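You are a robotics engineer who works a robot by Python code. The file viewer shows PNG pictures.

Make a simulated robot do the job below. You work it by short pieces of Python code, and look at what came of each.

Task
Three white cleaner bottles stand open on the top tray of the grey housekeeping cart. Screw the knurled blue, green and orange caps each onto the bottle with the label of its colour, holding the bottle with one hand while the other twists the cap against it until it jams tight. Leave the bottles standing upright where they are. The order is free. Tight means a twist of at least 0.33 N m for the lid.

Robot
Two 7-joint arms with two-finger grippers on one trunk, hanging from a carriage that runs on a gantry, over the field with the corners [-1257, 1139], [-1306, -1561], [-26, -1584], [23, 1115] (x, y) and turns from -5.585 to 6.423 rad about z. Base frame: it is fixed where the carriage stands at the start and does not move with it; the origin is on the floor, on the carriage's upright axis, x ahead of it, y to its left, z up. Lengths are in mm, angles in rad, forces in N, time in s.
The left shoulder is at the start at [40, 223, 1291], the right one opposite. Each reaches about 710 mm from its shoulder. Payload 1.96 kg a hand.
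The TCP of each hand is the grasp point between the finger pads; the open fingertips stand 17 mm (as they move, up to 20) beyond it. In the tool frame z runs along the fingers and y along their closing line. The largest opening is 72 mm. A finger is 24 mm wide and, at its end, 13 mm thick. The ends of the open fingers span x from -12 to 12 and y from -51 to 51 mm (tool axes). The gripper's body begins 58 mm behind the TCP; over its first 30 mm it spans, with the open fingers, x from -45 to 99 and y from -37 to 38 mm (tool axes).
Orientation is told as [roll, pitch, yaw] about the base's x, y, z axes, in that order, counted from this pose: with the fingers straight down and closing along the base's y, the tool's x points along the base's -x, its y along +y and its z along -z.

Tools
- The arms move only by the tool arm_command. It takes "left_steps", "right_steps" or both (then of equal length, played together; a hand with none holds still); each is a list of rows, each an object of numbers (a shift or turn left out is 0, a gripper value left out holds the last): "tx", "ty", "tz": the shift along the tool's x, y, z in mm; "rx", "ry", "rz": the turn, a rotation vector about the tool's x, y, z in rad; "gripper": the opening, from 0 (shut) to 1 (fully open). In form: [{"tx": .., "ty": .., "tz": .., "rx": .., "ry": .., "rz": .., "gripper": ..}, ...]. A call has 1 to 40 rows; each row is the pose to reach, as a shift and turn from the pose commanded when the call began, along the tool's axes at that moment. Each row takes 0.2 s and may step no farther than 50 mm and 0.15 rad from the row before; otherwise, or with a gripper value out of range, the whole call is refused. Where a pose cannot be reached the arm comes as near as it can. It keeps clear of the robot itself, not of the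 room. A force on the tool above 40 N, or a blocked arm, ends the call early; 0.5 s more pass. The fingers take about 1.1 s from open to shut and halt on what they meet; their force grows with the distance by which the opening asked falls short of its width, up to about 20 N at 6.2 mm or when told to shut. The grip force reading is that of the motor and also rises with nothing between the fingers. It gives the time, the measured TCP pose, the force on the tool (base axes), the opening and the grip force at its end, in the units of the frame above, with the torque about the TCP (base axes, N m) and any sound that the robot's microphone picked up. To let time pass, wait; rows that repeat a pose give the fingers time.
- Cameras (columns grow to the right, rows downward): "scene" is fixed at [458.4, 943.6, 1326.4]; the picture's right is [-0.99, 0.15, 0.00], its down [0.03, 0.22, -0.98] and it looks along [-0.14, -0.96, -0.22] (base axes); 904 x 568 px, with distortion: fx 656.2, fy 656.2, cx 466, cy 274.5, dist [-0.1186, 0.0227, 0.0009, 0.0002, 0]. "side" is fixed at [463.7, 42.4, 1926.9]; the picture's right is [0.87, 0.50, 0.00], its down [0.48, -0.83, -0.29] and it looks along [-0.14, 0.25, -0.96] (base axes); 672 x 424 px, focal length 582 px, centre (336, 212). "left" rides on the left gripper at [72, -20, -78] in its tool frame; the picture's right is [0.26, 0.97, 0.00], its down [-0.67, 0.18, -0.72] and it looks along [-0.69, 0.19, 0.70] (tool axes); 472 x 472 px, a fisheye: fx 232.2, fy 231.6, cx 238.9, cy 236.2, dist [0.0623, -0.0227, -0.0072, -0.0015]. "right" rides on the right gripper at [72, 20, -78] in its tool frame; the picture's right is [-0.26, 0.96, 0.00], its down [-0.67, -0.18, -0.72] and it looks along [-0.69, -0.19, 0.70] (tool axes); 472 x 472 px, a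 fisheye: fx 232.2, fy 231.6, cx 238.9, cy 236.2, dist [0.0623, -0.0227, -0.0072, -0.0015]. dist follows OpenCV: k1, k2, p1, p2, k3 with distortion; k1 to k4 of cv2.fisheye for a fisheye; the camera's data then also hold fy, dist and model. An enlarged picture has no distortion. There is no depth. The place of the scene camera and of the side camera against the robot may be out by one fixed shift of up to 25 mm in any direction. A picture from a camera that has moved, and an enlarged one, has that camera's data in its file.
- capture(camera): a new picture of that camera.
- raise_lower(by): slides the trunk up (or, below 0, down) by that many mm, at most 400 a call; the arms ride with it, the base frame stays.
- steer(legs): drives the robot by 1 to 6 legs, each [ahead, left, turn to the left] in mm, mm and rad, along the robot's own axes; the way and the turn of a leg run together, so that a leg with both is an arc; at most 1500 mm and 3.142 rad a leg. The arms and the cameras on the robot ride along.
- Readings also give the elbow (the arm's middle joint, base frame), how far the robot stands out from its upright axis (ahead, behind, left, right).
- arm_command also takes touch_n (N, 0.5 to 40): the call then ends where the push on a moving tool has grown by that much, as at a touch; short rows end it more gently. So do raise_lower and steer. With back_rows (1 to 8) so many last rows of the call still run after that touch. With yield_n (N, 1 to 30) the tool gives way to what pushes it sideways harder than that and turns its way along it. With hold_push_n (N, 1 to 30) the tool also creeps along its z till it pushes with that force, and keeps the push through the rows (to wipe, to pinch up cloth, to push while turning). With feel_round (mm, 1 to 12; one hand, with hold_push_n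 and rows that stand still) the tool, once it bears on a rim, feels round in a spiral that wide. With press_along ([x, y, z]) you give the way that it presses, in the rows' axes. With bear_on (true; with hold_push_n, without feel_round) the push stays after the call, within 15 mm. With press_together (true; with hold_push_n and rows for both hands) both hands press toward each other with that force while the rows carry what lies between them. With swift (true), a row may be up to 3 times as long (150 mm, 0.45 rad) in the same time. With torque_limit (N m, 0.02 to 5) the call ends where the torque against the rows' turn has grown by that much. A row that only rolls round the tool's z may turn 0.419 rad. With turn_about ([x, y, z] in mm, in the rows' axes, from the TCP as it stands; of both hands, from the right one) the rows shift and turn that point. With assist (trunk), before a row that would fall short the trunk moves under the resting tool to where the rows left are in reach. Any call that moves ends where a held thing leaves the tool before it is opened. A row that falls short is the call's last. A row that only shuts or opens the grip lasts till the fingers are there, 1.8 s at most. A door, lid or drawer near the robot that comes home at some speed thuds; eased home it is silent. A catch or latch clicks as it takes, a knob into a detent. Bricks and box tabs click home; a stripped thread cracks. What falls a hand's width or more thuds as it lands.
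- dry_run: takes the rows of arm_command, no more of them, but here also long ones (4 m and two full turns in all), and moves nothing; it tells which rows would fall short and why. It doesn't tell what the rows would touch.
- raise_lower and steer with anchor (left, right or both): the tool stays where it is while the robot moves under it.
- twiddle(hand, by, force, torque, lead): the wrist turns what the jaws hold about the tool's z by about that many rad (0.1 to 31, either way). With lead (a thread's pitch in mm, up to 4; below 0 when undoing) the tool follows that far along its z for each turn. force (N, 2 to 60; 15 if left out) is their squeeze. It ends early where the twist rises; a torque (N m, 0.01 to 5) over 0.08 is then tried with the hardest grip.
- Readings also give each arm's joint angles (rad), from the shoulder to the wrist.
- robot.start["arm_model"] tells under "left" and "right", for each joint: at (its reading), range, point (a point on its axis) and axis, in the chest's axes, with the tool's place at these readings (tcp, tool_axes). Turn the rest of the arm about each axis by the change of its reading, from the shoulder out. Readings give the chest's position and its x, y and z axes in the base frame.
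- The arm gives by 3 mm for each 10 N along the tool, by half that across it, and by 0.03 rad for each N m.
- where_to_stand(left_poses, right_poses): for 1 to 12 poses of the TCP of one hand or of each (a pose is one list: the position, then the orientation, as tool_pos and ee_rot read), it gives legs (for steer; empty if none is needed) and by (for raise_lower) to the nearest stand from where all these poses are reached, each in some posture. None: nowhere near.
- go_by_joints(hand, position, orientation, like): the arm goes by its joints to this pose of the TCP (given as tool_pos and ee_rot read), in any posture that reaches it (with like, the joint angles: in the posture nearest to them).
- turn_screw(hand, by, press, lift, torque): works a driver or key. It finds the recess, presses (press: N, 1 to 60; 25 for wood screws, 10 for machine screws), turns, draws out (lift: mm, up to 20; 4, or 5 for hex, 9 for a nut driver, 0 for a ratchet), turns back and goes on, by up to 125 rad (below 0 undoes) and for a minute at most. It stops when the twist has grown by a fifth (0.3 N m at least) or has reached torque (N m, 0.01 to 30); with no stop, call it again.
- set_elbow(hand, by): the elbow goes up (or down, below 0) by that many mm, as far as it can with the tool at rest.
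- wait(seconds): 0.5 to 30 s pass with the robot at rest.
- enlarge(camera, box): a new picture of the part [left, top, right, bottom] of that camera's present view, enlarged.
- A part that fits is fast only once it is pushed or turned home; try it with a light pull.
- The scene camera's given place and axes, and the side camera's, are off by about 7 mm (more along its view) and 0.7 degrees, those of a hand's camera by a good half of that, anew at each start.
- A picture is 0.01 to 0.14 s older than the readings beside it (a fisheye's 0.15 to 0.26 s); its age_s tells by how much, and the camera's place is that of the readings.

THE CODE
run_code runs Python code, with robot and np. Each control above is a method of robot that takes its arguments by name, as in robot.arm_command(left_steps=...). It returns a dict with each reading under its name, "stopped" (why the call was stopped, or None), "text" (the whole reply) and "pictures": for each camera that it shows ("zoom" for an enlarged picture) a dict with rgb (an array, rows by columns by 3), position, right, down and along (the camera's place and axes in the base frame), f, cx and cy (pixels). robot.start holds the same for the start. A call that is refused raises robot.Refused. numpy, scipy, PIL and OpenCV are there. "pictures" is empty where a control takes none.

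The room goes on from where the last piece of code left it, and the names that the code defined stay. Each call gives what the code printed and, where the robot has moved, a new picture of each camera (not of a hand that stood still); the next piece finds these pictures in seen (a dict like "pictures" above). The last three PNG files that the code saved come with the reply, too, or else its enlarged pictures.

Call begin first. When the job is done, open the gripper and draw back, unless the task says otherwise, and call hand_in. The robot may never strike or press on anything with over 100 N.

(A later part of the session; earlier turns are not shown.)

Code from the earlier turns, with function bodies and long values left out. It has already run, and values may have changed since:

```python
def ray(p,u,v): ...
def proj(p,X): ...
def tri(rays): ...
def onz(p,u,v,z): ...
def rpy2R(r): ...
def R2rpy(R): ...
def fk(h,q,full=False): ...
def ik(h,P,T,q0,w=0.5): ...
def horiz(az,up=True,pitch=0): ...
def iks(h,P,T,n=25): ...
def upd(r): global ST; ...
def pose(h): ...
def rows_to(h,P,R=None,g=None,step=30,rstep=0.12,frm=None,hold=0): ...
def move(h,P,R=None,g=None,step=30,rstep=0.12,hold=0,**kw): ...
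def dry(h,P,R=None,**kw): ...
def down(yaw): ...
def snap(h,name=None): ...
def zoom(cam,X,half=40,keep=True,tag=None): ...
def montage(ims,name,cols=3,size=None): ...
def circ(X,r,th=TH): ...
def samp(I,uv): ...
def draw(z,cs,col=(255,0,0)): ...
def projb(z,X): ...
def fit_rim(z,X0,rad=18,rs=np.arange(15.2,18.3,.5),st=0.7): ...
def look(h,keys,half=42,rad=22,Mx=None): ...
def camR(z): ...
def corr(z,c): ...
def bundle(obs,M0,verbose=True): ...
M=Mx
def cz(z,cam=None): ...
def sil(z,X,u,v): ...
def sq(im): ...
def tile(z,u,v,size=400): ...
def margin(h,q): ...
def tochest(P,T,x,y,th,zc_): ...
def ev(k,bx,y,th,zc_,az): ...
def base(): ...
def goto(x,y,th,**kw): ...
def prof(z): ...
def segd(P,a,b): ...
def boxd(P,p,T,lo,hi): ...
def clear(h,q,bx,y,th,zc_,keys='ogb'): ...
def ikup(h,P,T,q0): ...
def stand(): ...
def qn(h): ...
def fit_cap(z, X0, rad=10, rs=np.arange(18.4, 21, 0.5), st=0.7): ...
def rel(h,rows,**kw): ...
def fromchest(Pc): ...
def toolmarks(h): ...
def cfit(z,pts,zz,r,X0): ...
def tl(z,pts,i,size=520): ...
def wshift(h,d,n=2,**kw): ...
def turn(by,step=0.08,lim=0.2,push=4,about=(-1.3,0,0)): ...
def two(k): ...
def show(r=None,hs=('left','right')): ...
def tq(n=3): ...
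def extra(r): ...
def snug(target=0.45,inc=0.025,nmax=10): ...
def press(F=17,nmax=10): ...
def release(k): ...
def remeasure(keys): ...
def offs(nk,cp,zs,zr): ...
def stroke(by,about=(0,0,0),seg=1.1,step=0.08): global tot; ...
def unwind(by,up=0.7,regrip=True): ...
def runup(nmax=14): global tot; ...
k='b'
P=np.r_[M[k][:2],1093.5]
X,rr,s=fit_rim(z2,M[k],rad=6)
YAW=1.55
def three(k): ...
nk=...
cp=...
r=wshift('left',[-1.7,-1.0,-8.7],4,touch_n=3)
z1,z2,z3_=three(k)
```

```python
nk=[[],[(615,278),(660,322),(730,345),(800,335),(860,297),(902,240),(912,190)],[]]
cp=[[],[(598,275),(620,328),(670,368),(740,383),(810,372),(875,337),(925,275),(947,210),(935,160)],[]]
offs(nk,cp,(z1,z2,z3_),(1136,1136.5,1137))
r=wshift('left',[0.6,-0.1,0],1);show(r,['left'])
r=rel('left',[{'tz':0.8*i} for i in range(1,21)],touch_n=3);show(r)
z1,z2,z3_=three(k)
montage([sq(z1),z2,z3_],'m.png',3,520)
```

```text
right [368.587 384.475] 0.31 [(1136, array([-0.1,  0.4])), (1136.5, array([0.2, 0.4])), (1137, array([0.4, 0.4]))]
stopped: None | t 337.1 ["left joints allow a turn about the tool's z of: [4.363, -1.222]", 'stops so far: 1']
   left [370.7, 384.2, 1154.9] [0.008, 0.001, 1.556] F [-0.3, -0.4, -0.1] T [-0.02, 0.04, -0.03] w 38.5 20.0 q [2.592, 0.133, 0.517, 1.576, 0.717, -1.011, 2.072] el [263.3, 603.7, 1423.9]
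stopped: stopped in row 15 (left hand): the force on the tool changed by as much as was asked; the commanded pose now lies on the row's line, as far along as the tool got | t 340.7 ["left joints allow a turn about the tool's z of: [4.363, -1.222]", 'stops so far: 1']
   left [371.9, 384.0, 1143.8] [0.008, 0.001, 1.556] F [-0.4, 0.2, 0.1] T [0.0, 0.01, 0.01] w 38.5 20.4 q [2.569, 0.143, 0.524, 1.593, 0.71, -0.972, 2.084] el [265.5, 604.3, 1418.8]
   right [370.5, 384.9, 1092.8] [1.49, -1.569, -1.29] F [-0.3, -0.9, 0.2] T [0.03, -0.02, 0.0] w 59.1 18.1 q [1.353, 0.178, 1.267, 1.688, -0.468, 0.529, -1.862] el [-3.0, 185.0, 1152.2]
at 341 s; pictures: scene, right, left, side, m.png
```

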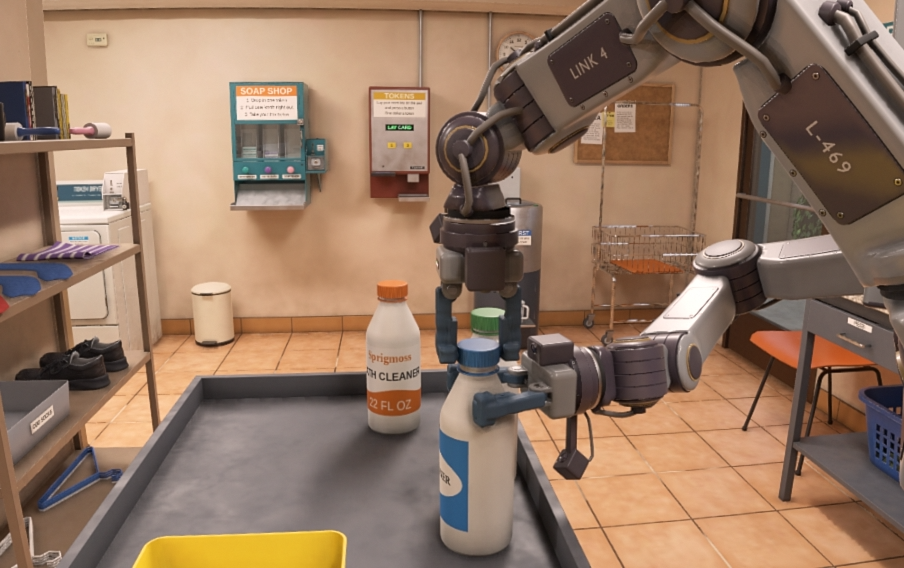

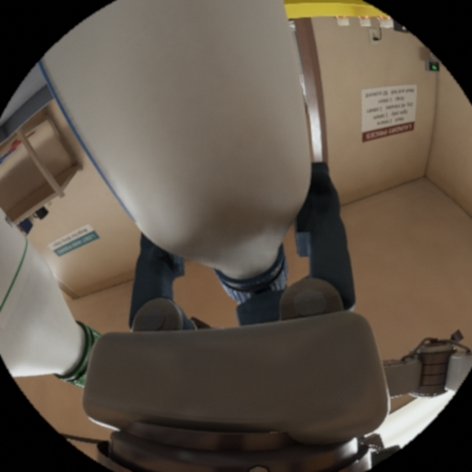

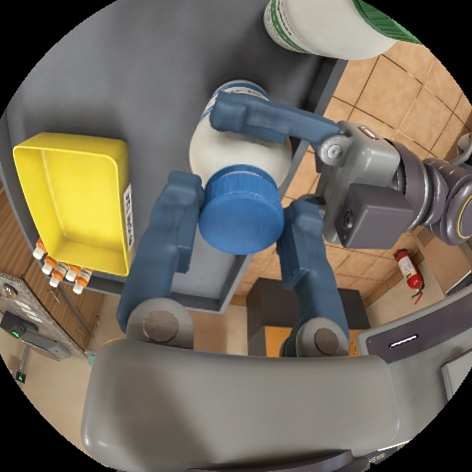

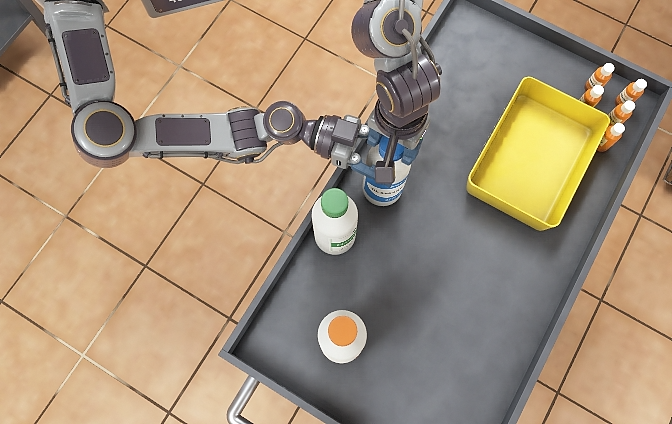

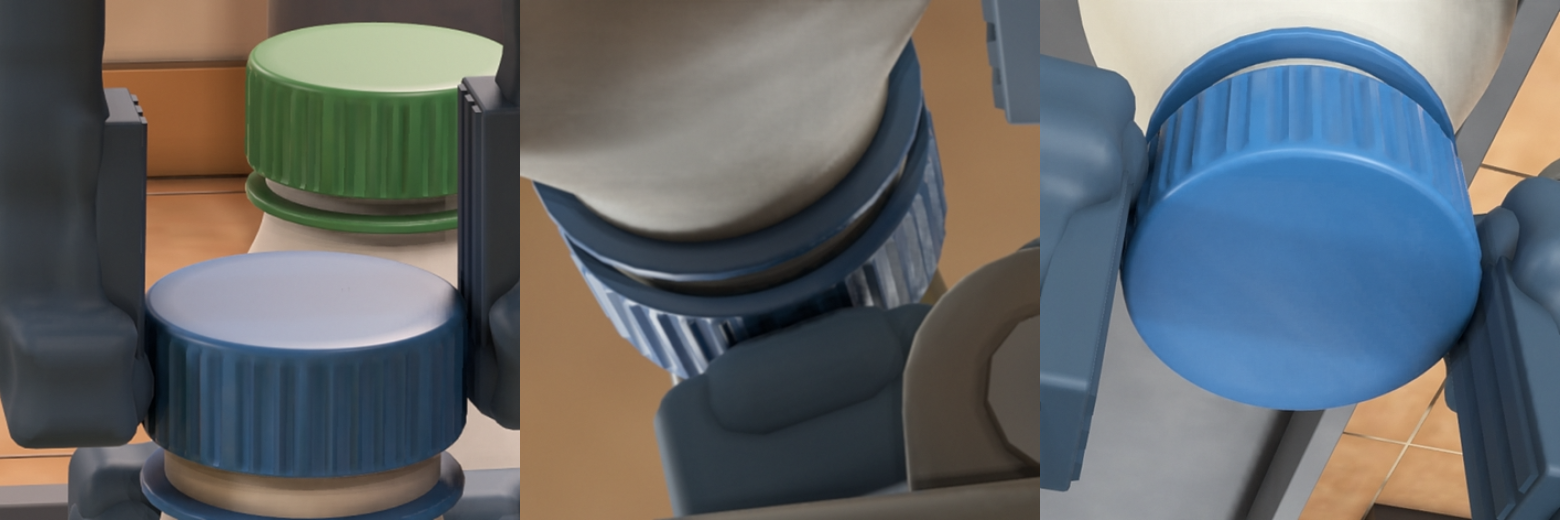

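```python
tot=0
stroke(2.2,about=(0,0,0))
assert abs(tot-2.2)<0.05
unwind(2.2)
stroke(1.9,seg=0.95)
z1,z2,z3_=three(k)
montage([sq(z1),z2,sq(cz(zoom('scene',M[k]-[0,0,95],125)))],'m.png',3,520)
```

```text
stopped: None | t 344.0 ["left joints allow a turn about the tool's z of: [3.316, -2.269]", 'stops so far: 1']
   left [370.9, 383.9, 1142.4] [0.008, 0.005, 0.46] F [-0.6, 1.8, 2.7] T [-0.01, -0.02, 0.09] w 38.5 19.7 q [2.634, 0.045, 0.342, 1.63, 0.382, -1.016, 1.168] el [242.2, 593.3, 1431.0]
   right [370.6, 384.5, 1092.9] [1.87, -1.569, -1.671] F [0.9, -2.1, 0.3] T [-0.01, -0.02, -0.05] w 59.1 17.7 q [1.353, 0.178, 1.267, 1.688, -0.469, 0.531, -1.864] el [-3.0, 185.0, 1152.2]
total 1.1
stopped: None | t 347.3 ["left joints allow a turn about the tool's z of: [2.269, -3.491]", 'stops so far: 1']
   left [370.6, 384.5, 1142.7] [0.001, 0.006, -0.646] F [-0.5, 3.1, 2.5] T [-0.02, 0.0, 0.08] w 38.5 20.5 q [2.672, -0.063, 0.161, 1.646, 0.03, -1.028, 0.255] el [220.5, 581.1, 1434.1]
   right [371.8, 383.8, 1092.9] [1.797, -1.567, -1.597] F [-1.1, -2.6, 0.5] T [-0.01, -0.04, -0.06] w 58.7 17.6 q [1.353, 0.178, 1.267, 1.688, -0.468, 0.531, -1.864] el [-2.1, 181.0, 1150.9]
total 2.2
stopped: None | t 352.7 ["left joints allow a turn about the tool's z of: [4.538, -1.222]", 'stops so far: 1']
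   left [371.8, 383.3, 1141.8] [0.008, 0.001, 1.561] F [-0.8, -0.2, 0.8] T [0.01, -0.02, 0.02] w 51.7 0.1 q [2.557, 0.154, 0.545, 1.587, 0.75, -0.962, 2.066] el [271.2, 600.6, 1418.7]
stopped: None | t 354.1 ["left joints allow a turn about the tool's z of: [4.538, -1.222]", 'stops so far: 1']
   left [371.4, 383.1, 1141.7] [0.008, 0.001, 1.561] F [0.1, 0.4, -0.1] T [0.01, -0.04, 0.02] w 38.7 20.4 q [2.555, 0.154, 0.546, 1.587, 0.75, -0.963, 2.066] el [271.2, 600.6, 1418.7]
   right [371.7, 384.2, 1093.0] [1.921, -1.569, -1.722] F [0.4, 0.2, 1.0] T [-0.07, -0.03, 0.0] w 58.7 17.0 q [1.353, 0.178, 1.267, 1.688, -0.468, 0.529, -1.864] el [-1.2, 181.6, 1152.3]
stopped: None | t 357.1 ["left joints allow a turn about the tool's z of: [3.665, -2.094]", 'stops so far: 1']
   left [371.2, 384.7, 1142.8] [0.007, 0.003, 0.611] F [-1.8, 1.3, 4.1] T [-0.02, 0.02, 0.04] w 38.7 19.6 q [2.618, 0.073, 0.387, 1.623, 0.469, -1.005, 1.269] el [252.4, 593.0, 1425.4]
   right [372.1, 384.0, 1093.0] [1.01, -1.569, -0.81] F [0.8, -2.2, 2.7] T [0.03, 0.07, -0.04] w 58.7 17.2 q [1.354, 0.176, 1.269, 1.688, -0.464, 0.531, -1.861] el [2.0, 183.7, 1152.3]
total 3.15
stopped: None | t 360.0 ["left joints allow a turn about the tool's z of: [2.618, -3.142]", 'stops so far: 1']
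   left [371.0, 385.0, 1141.8] [0.0, 0.008, -0.341] F [-2.4, 0.3, 3.5] T [0.0, 0.02, 0.01] w 38.7 19.5 q [2.66, -0.016, 0.232, 1.646, 0.171, -1.021, 0.483] el [232.5, 587.3, 1434.9]
   right [372.0, 384.1, 1093.0] [1.539, -1.569, -1.342] F [0.0, -2.0, 0.9] T [0.04, -0.02, -0.05] w 58.7 17.2 q [1.353, 0.176, 1.267, 1.688, -0.468, 0.531, -1.862] el [0.0, 181.2, 1148.8]
total 4.1
at 360 s; pictures: scene, left, side, m.png
```

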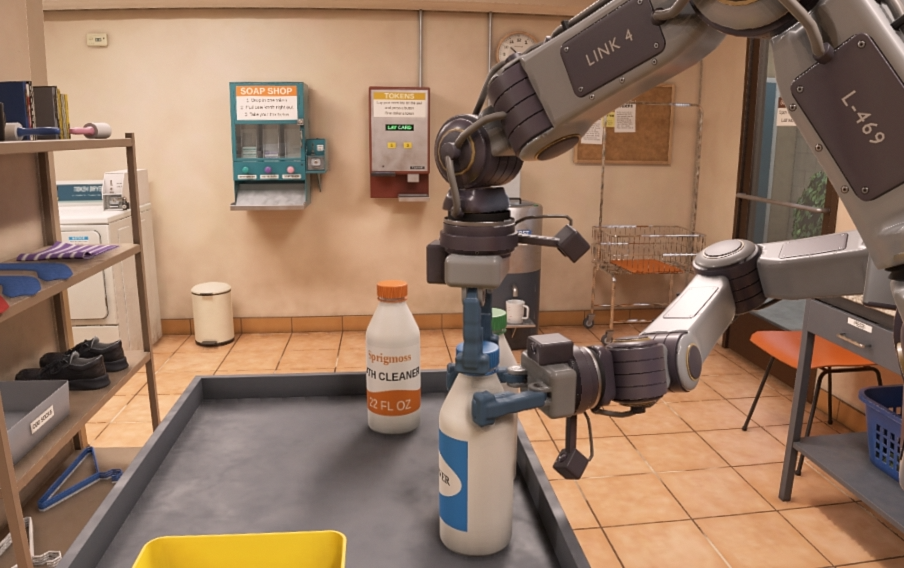

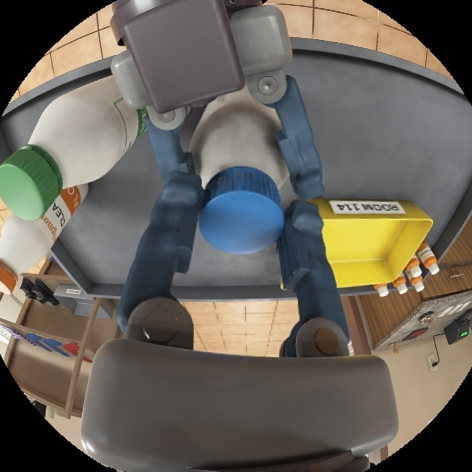

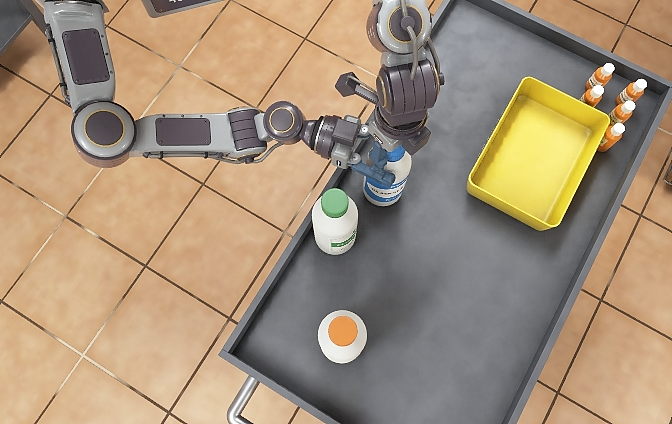

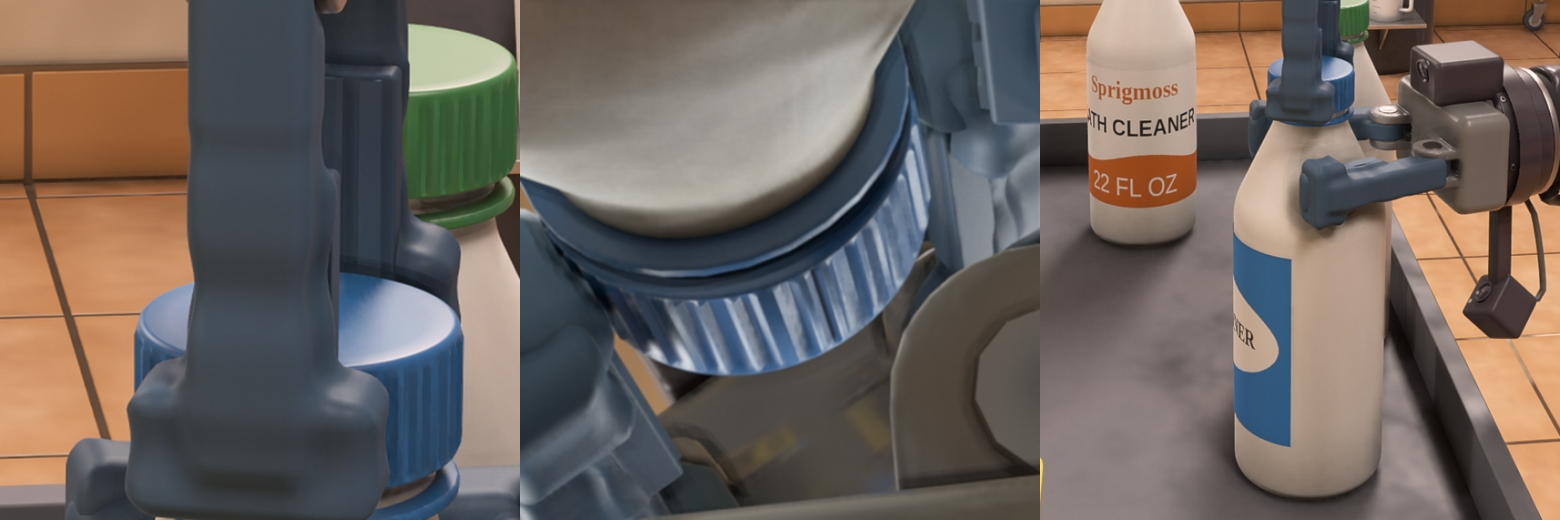

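```python
unwind(1.85,up=1.0,regrip=False)
press(16);show(None)
z1,z2,z3_=three(k)
montage([sq(cz(zoom('scene',M[k],48))),z2,z3_],'m.png',3,520)
```

```text
stopped: None | t 364.6 ["left joints allow a turn about the tool's z of: [4.538, -1.222]", 'stops so far: 1']
   left [372.7, 383.9, 1141.7] [0.006, -0.002, 1.509] F [1.1, 0.1, 0.5] T [0.01, 0.03, 0.01] w 51.8 0.2 q [2.548, 0.155, 0.555, 1.583, 0.766, -0.956, 2.005] el [272.6, 602.4, 1417.2]
press [371.8, 384.1, 1093.0] [-1.9, -0.3, 3.7] [-0.04, 0.1, -0.01] 58.7 17.5 []
press [371.4, 384.1, 1092.9] [-2.2, 0.8, 6.4] [-0.05, 0.06, -0.03] 58.7 17.4 []
press [371.7, 384.2, 1092.9] [-1.7, 0.5, 7.8] [-0.09, 0.02, -0.05] 58.7 16.8 []
press [371.8, 384.2, 1092.9] [-2.3, 1.0, 11.2] [-0.09, 0.09, 0.02] 58.7 16.8 []
press [371.9, 384.2, 1092.9] [-2.1, 0.0, 14.2] [-0.17, 0.11, -0.04] 58.7 17.2 []
press [372.1, 384.1, 1092.9] [-2.2, -0.6, 16.5] [-0.13, 0.15, 0.0] 58.7 16.6 []
   left [373.2, 383.6, 1141.9] [0.006, -0.001, 1.505] F [0.0, -0.3, -0.6] T [0.02, 0.01, 0.03] w 51.8 0.1 q [2.546, 0.155, 0.555, 1.581, 0.766, -0.956, 2.005] el [272.6, 602.4, 1417.2]
   right [372.1, 384.1, 1092.9] [2.947, -1.566, -2.746] F [-2.2, -0.6, 16.5] T [-0.13, 0.15, 0.0] w 58.7 16.6 q [1.353, 0.176, 1.264, 1.686, -0.475, 0.527, -1.864] el [0.6, 179.5, 1151.4]
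at 370 s; pictures: scene, right, left, side, m.png
```

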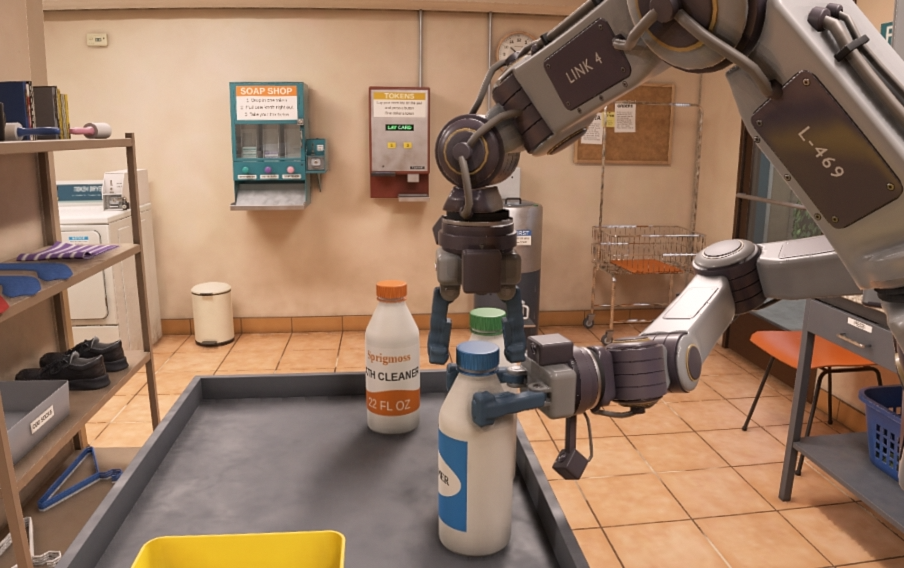

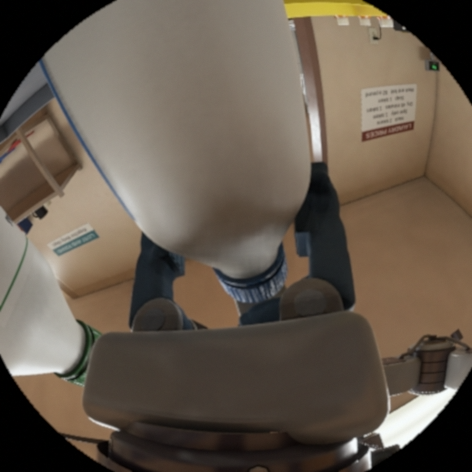

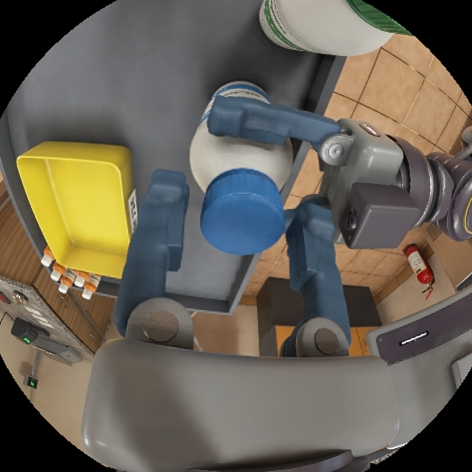

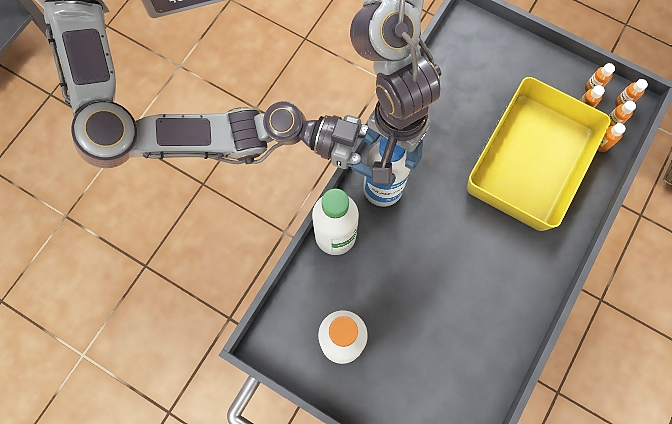

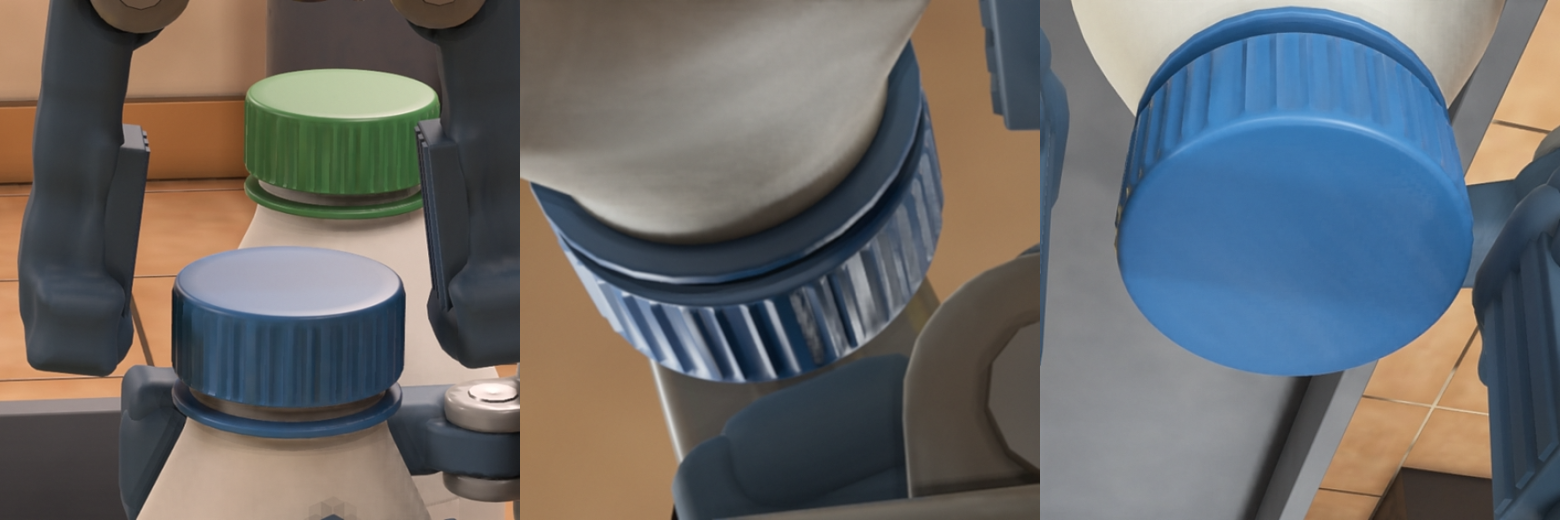

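```python
r=wshift('left',[-0.8,0.2,0],1)
r=rel('left',[{'gripper':0.6},{'gripper':0.0},{'gripper':0.0}]);show(r)
if runup(): snug(target=0.45,inc=0.03,nmax=10)
z1,z2,z3_=three(k)
montage([sq(cz(zoom('scene',M[k],48))),z2,sq(cz(zoom('scene',M[k]-[0,0,95],125)))],'m.png',3,520)
```

```text
stopped: None | t 372.0 ["left joints allow a turn about the tool's z of: [4.538, -1.222]", 'stops so far: 1']
   left [371.7, 384.0, 1141.8] [0.003, -0.002, 1.508] F [1.7, -0.5, -0.4] T [-0.03, 0.01, 0.01] w 38.6 19.6 q [2.55, 0.157, 0.559, 1.59, 0.766, -0.949, 2.011] el [274.1, 599.6, 1419.6]
   right [372.0, 384.1, 1092.9] [3.043, -1.566, -2.842] F [-3.6, 0.8, 16.6] T [-0.14, 0.08, 0.0] w 58.4 16.4 q [1.353, 0.176, 1.262, 1.688, -0.476, 0.525, -1.866] el [-0.2, 183.0, 1153.1]
4.18 T 0.04 -0.03 F [2.3, 1.3, -0.4] [-2.7, 0.5, 15.9] z 1141.7 w 58.4 j2 0.152 []
4.26 T 0.12 -0.04 F [2.9, -1.1, 0.4] [-3.3, 0.3, 16.1] z 1141.7 w 58.4 j2 0.147 []
4.34 T 0.19 -0.06 F [1.5, -1.8, -0.3] [-2.6, 1.7, 15.7] z 1141.6 w 58.4 j2 0.141 []
4.42 T 0.34 -0.19 F [1.2, -0.5, 0.3] [-3.5, 0.7, 16.6] z 1141.6 w 58.4 j2 0.133 []
0 yaw 1.168 z 1141.6 T 0.36 (0.29, -0.27) F [1.7, 1.0, 0.2] [-3.3, 0.8, 17.2] w 38.6 58.4 j2 0.129 []
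1 yaw 1.141 z 1141.2 T 0.38 (0.33, -0.315) F [-1.8, -1.5, -0.7] [-0.4, 1.2, 16.3] w 38.6 58.4 j2 0.129 []
2 yaw 1.116 z 1141.2 T 0.39 (0.355, -0.34) F [-0.5, -2.1, 0.1] [-0.7, 2.1, 16.2] w 38.6 58.4 j2 0.129 []
3 yaw 1.083 z 1141.2 T 0.47 (0.44, -0.395) F [1.0, -0.1, 0.1] [-1.9, 0.9, 16.7] w 38.3 58.4 j2 0.126 []
4 yaw 1.05 z 1141.2 T 0.48 (0.46, -0.455) F [2.1, -0.5, 0.6] [-2.9, 0.3, 16.7] w 38.3 58.4 j2 0.122 []
at 383 s; pictures: scene, right, left, side, m.png
```

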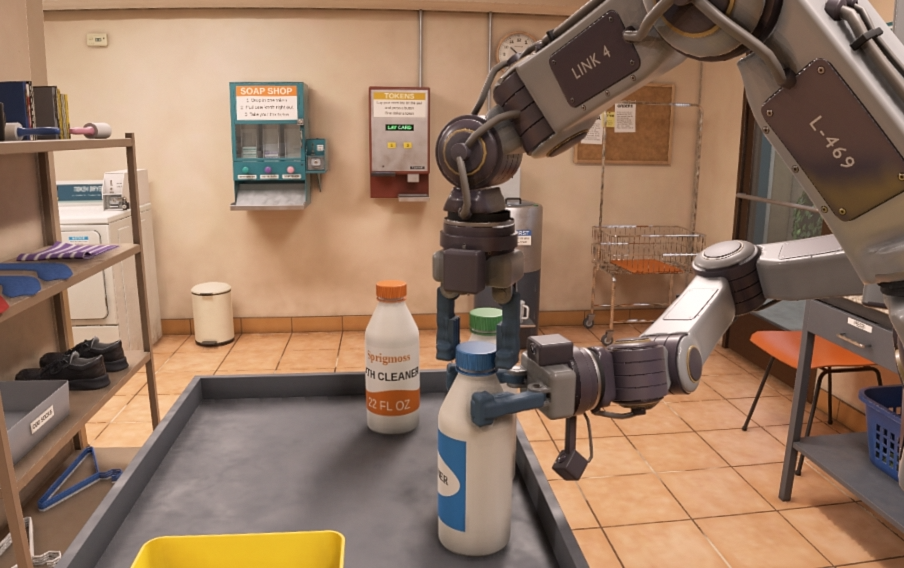

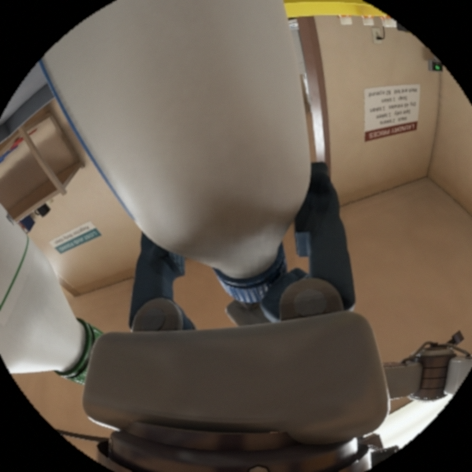

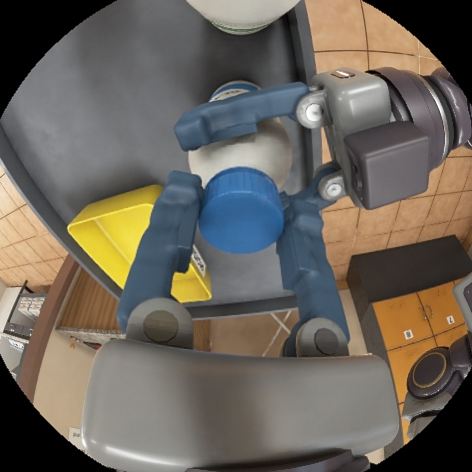

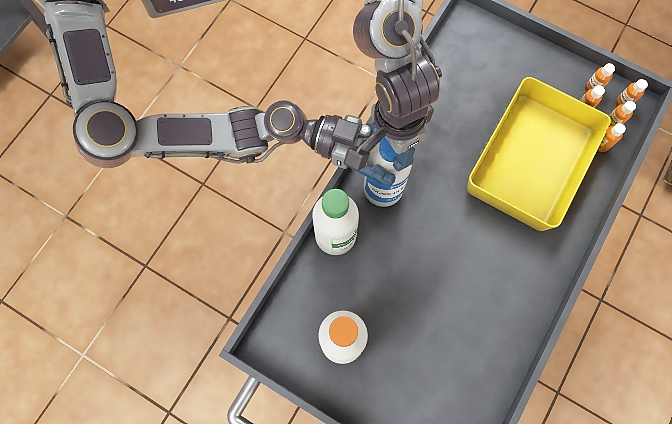

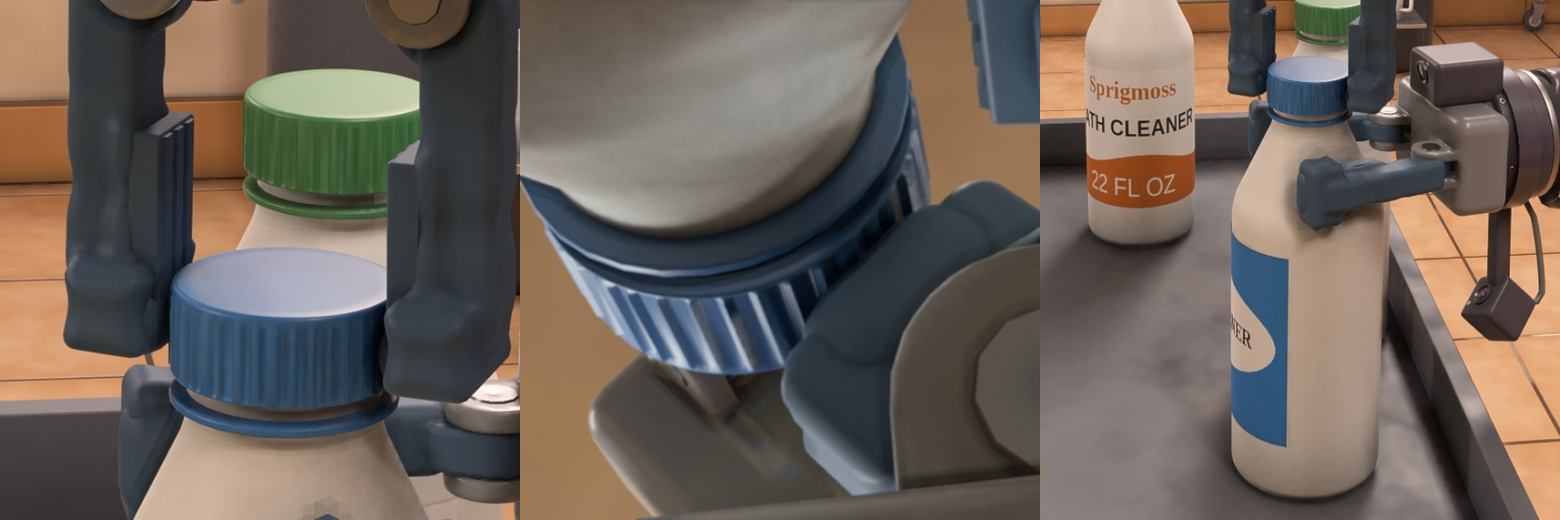

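```python
print(tq(4))
release('b')
r=rel('left',[{'gripper':1.0}]*2)
r=upd(robot.raise_lower(by=150));show(r)
r=goto(-260,base()[1],base()[2]);show(r)
zf=[sq(cz(zoom('scene',M[kk]-[0,0,5],h_))) for kk,h_ in(('o',24),('g',29),('b',34))]
zA=cz(robot.enlarge(camera='scene',box=[280,260,580,568])['pictures']['zoom'],'scene')
M0={'b':[367.8,384.4],'g':[336.3,264.3],'o':[435.8,110.3]}
for kk in 'ogb':
    z=cz(zoom('side',M[kk],36));X,rr,s=fit_cap(z,np.r_[M[kk][:2],1136.5],rad=8);print(kk,X,rr,s,'shift',X[:2]-M0[kk])
montage(zf,'m.png',3,500);montage([zA],'m2.png')
```

```text
(0.438, -0.432)
stopped: None | t 388.6 ["left joints allow a turn about the tool's z of: [5.585, -1.92]", 'stops so far: 1']
   left [370.8, 383.6, 1204.2] [0.001, 0.002, 1.033] F [0.0, -0.1, -0.6] T [-0.01, -0.01, -0.02] w 56.4 0.1 q [2.688, 0.059, 0.44, 1.489, 0.665, -1.183, 1.539] el [235.1, 604.4, 1437.9]
ease [369.9, 384.5, 1093.4] [0.3, -1.6, 14.2] []
ease [369.9, 384.5, 1093.4] [1.2, -0.5, 5.7] []
ease [369.4, 384.6, 1093.5] [0.3, 0.0, 0.4] []
stopped: None | t 392.2 ["right joints allow a turn about the tool's z of: [4.189, -2.094]", 'stops so far: 1']
   right [370.6, 385.7, 1093.3] [3.002, -1.571, -2.803] F [-0.3, 0.1, -0.5] T [0.0, 0.0, -0.02] w 72.0 0.0 q [1.358, 0.176, 1.264, 1.688, -0.468, 0.529, -1.859] el [-1.2, 178.2, 1152.5]
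stopped: None | t 395.7 ["right joints allow a turn about the tool's z of: [5.76, -1.571]", 'stops so far: 1']
   right [296.0, 370.4, 1095.8] [1.705, -1.569, -1.503] F [-0.4, 1.0, -0.1] T [-0.01, 0.02, -0.02] w 72.0 0.0 q [1.36, 0.407, 1.183, 2.037, -0.616, 0.593, -2.037] el [-48.1, 145.4, 1153.7]
stopped: None | t 399.0 ['stops so far: 1']
   left [369.5, 384.5, 1354.1] [0.002, 0.001, 1.033] F [-1.1, -0.3, 0.1] T [-0.03, -0.01, 0.0] w 71.6 0.1 q [2.691, 0.054, 0.428, 1.489, 0.642, -1.189, 1.553] el [237.3, 601.7, 1589.8]
   right [297.1, 369.0, 1244.8] [2.598, -1.569, -2.396] F [0.5, -0.7, -0.3] T [-0.01, 0.0, 0.03] w 72.0 0.0 q [1.354, 0.408, 1.187, 2.037, -0.614, 0.59, -2.039] el [-51.7, 145.3, 1301.8]
stopped: None | t 400.8 ['stops so far: 1']
   left [157.7, 384.7, 1355.8] [0.002, 0.001, 1.035] F [0.6, -0.2, 0.1] T [0.04, 0.01, 0.01] w 71.6 0.0 q [2.693, 0.054, 0.428, 1.489, 0.642, -1.192, 1.552] el [19.0, 601.6, 1589.8]
   right [84.2, 370.7, 1245.4] [2.706, -1.57, -2.505] F [-0.4, 0.2, 0.1] T [0.0, -0.01, -0.01] w 72.0 0.1 q [1.356, 0.408, 1.189, 2.039, -0.613, 0.592, -2.039] el [-264.1, 145.6, 1298.5]
o [ 441.393  110.633 1136.5  ] 20.06 0.89 shift [5.593 0.333]
g [ 340.934  265.056 1136.5  ] 19.45 0.62 shift [4.634 0.756]
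b [ 371.722  384.451 1136.5  ] 19.72 0.82 shift [3.922 0.051]
at 401 s; pictures: scene, right, left, side, m.png, m2.png
```

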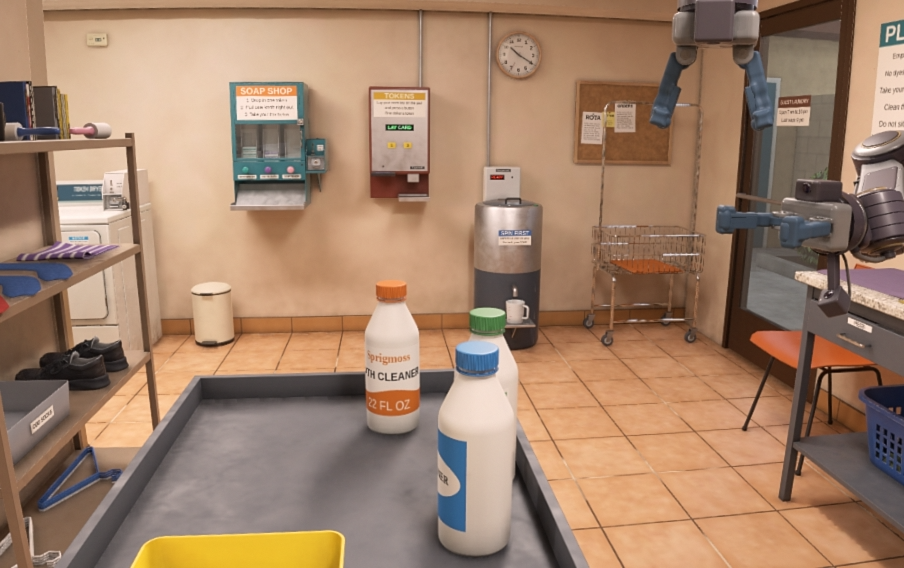

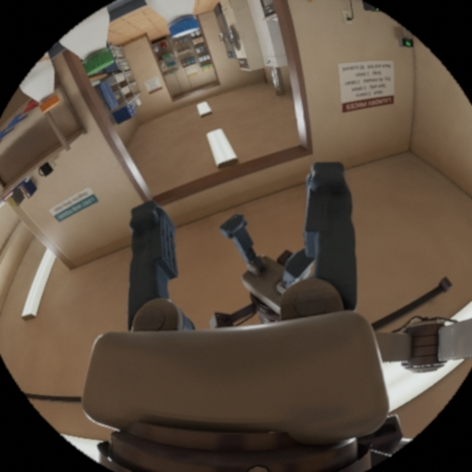

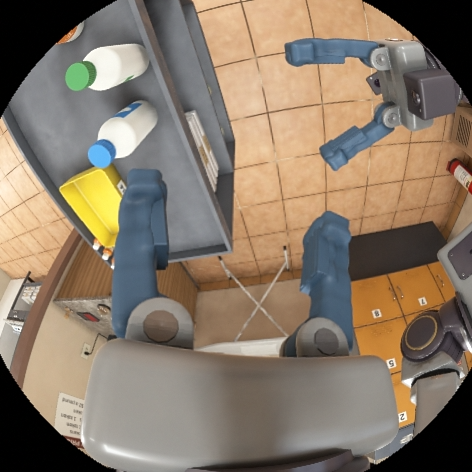

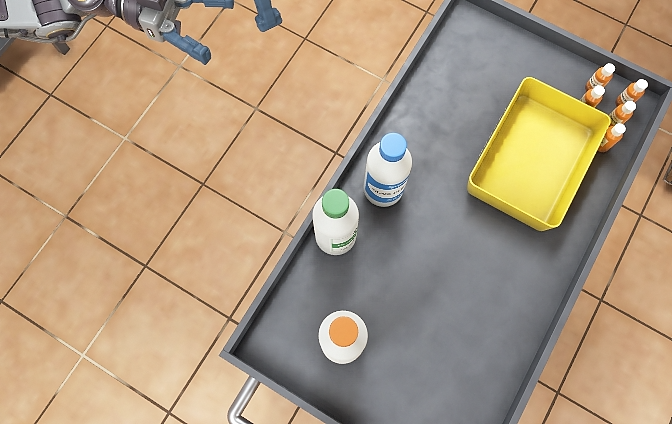

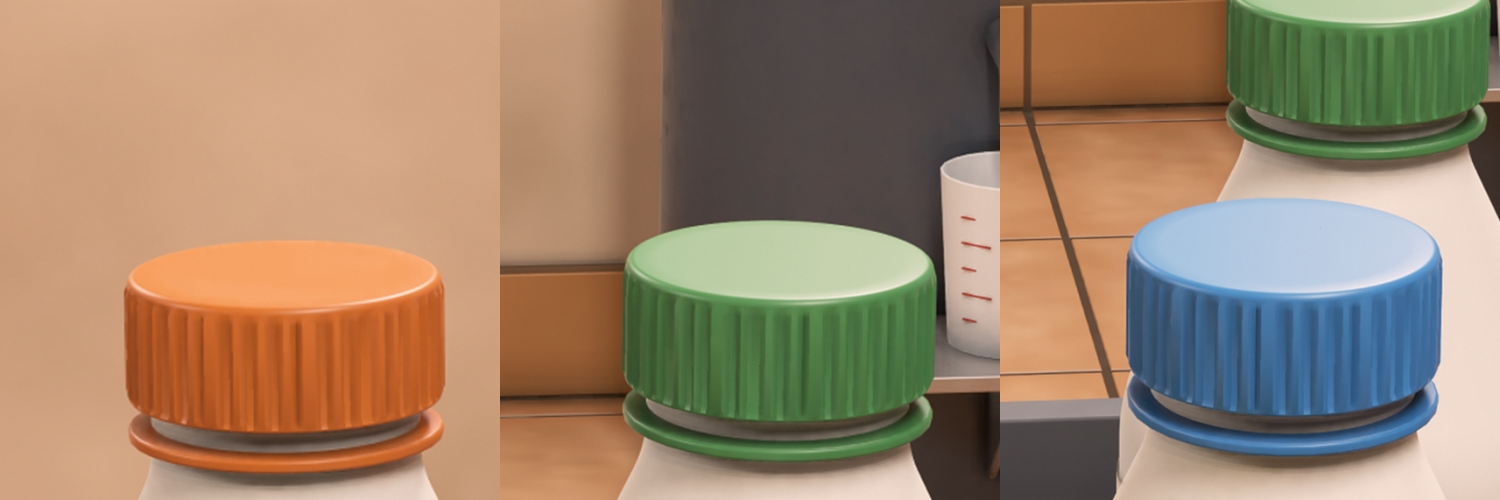

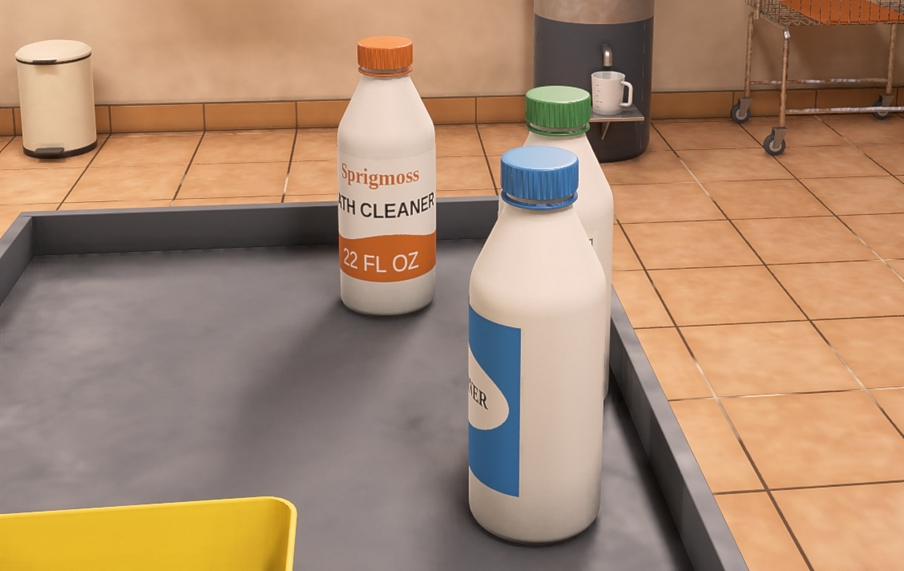

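Request:
hand_in()

```text
Handed in.
```

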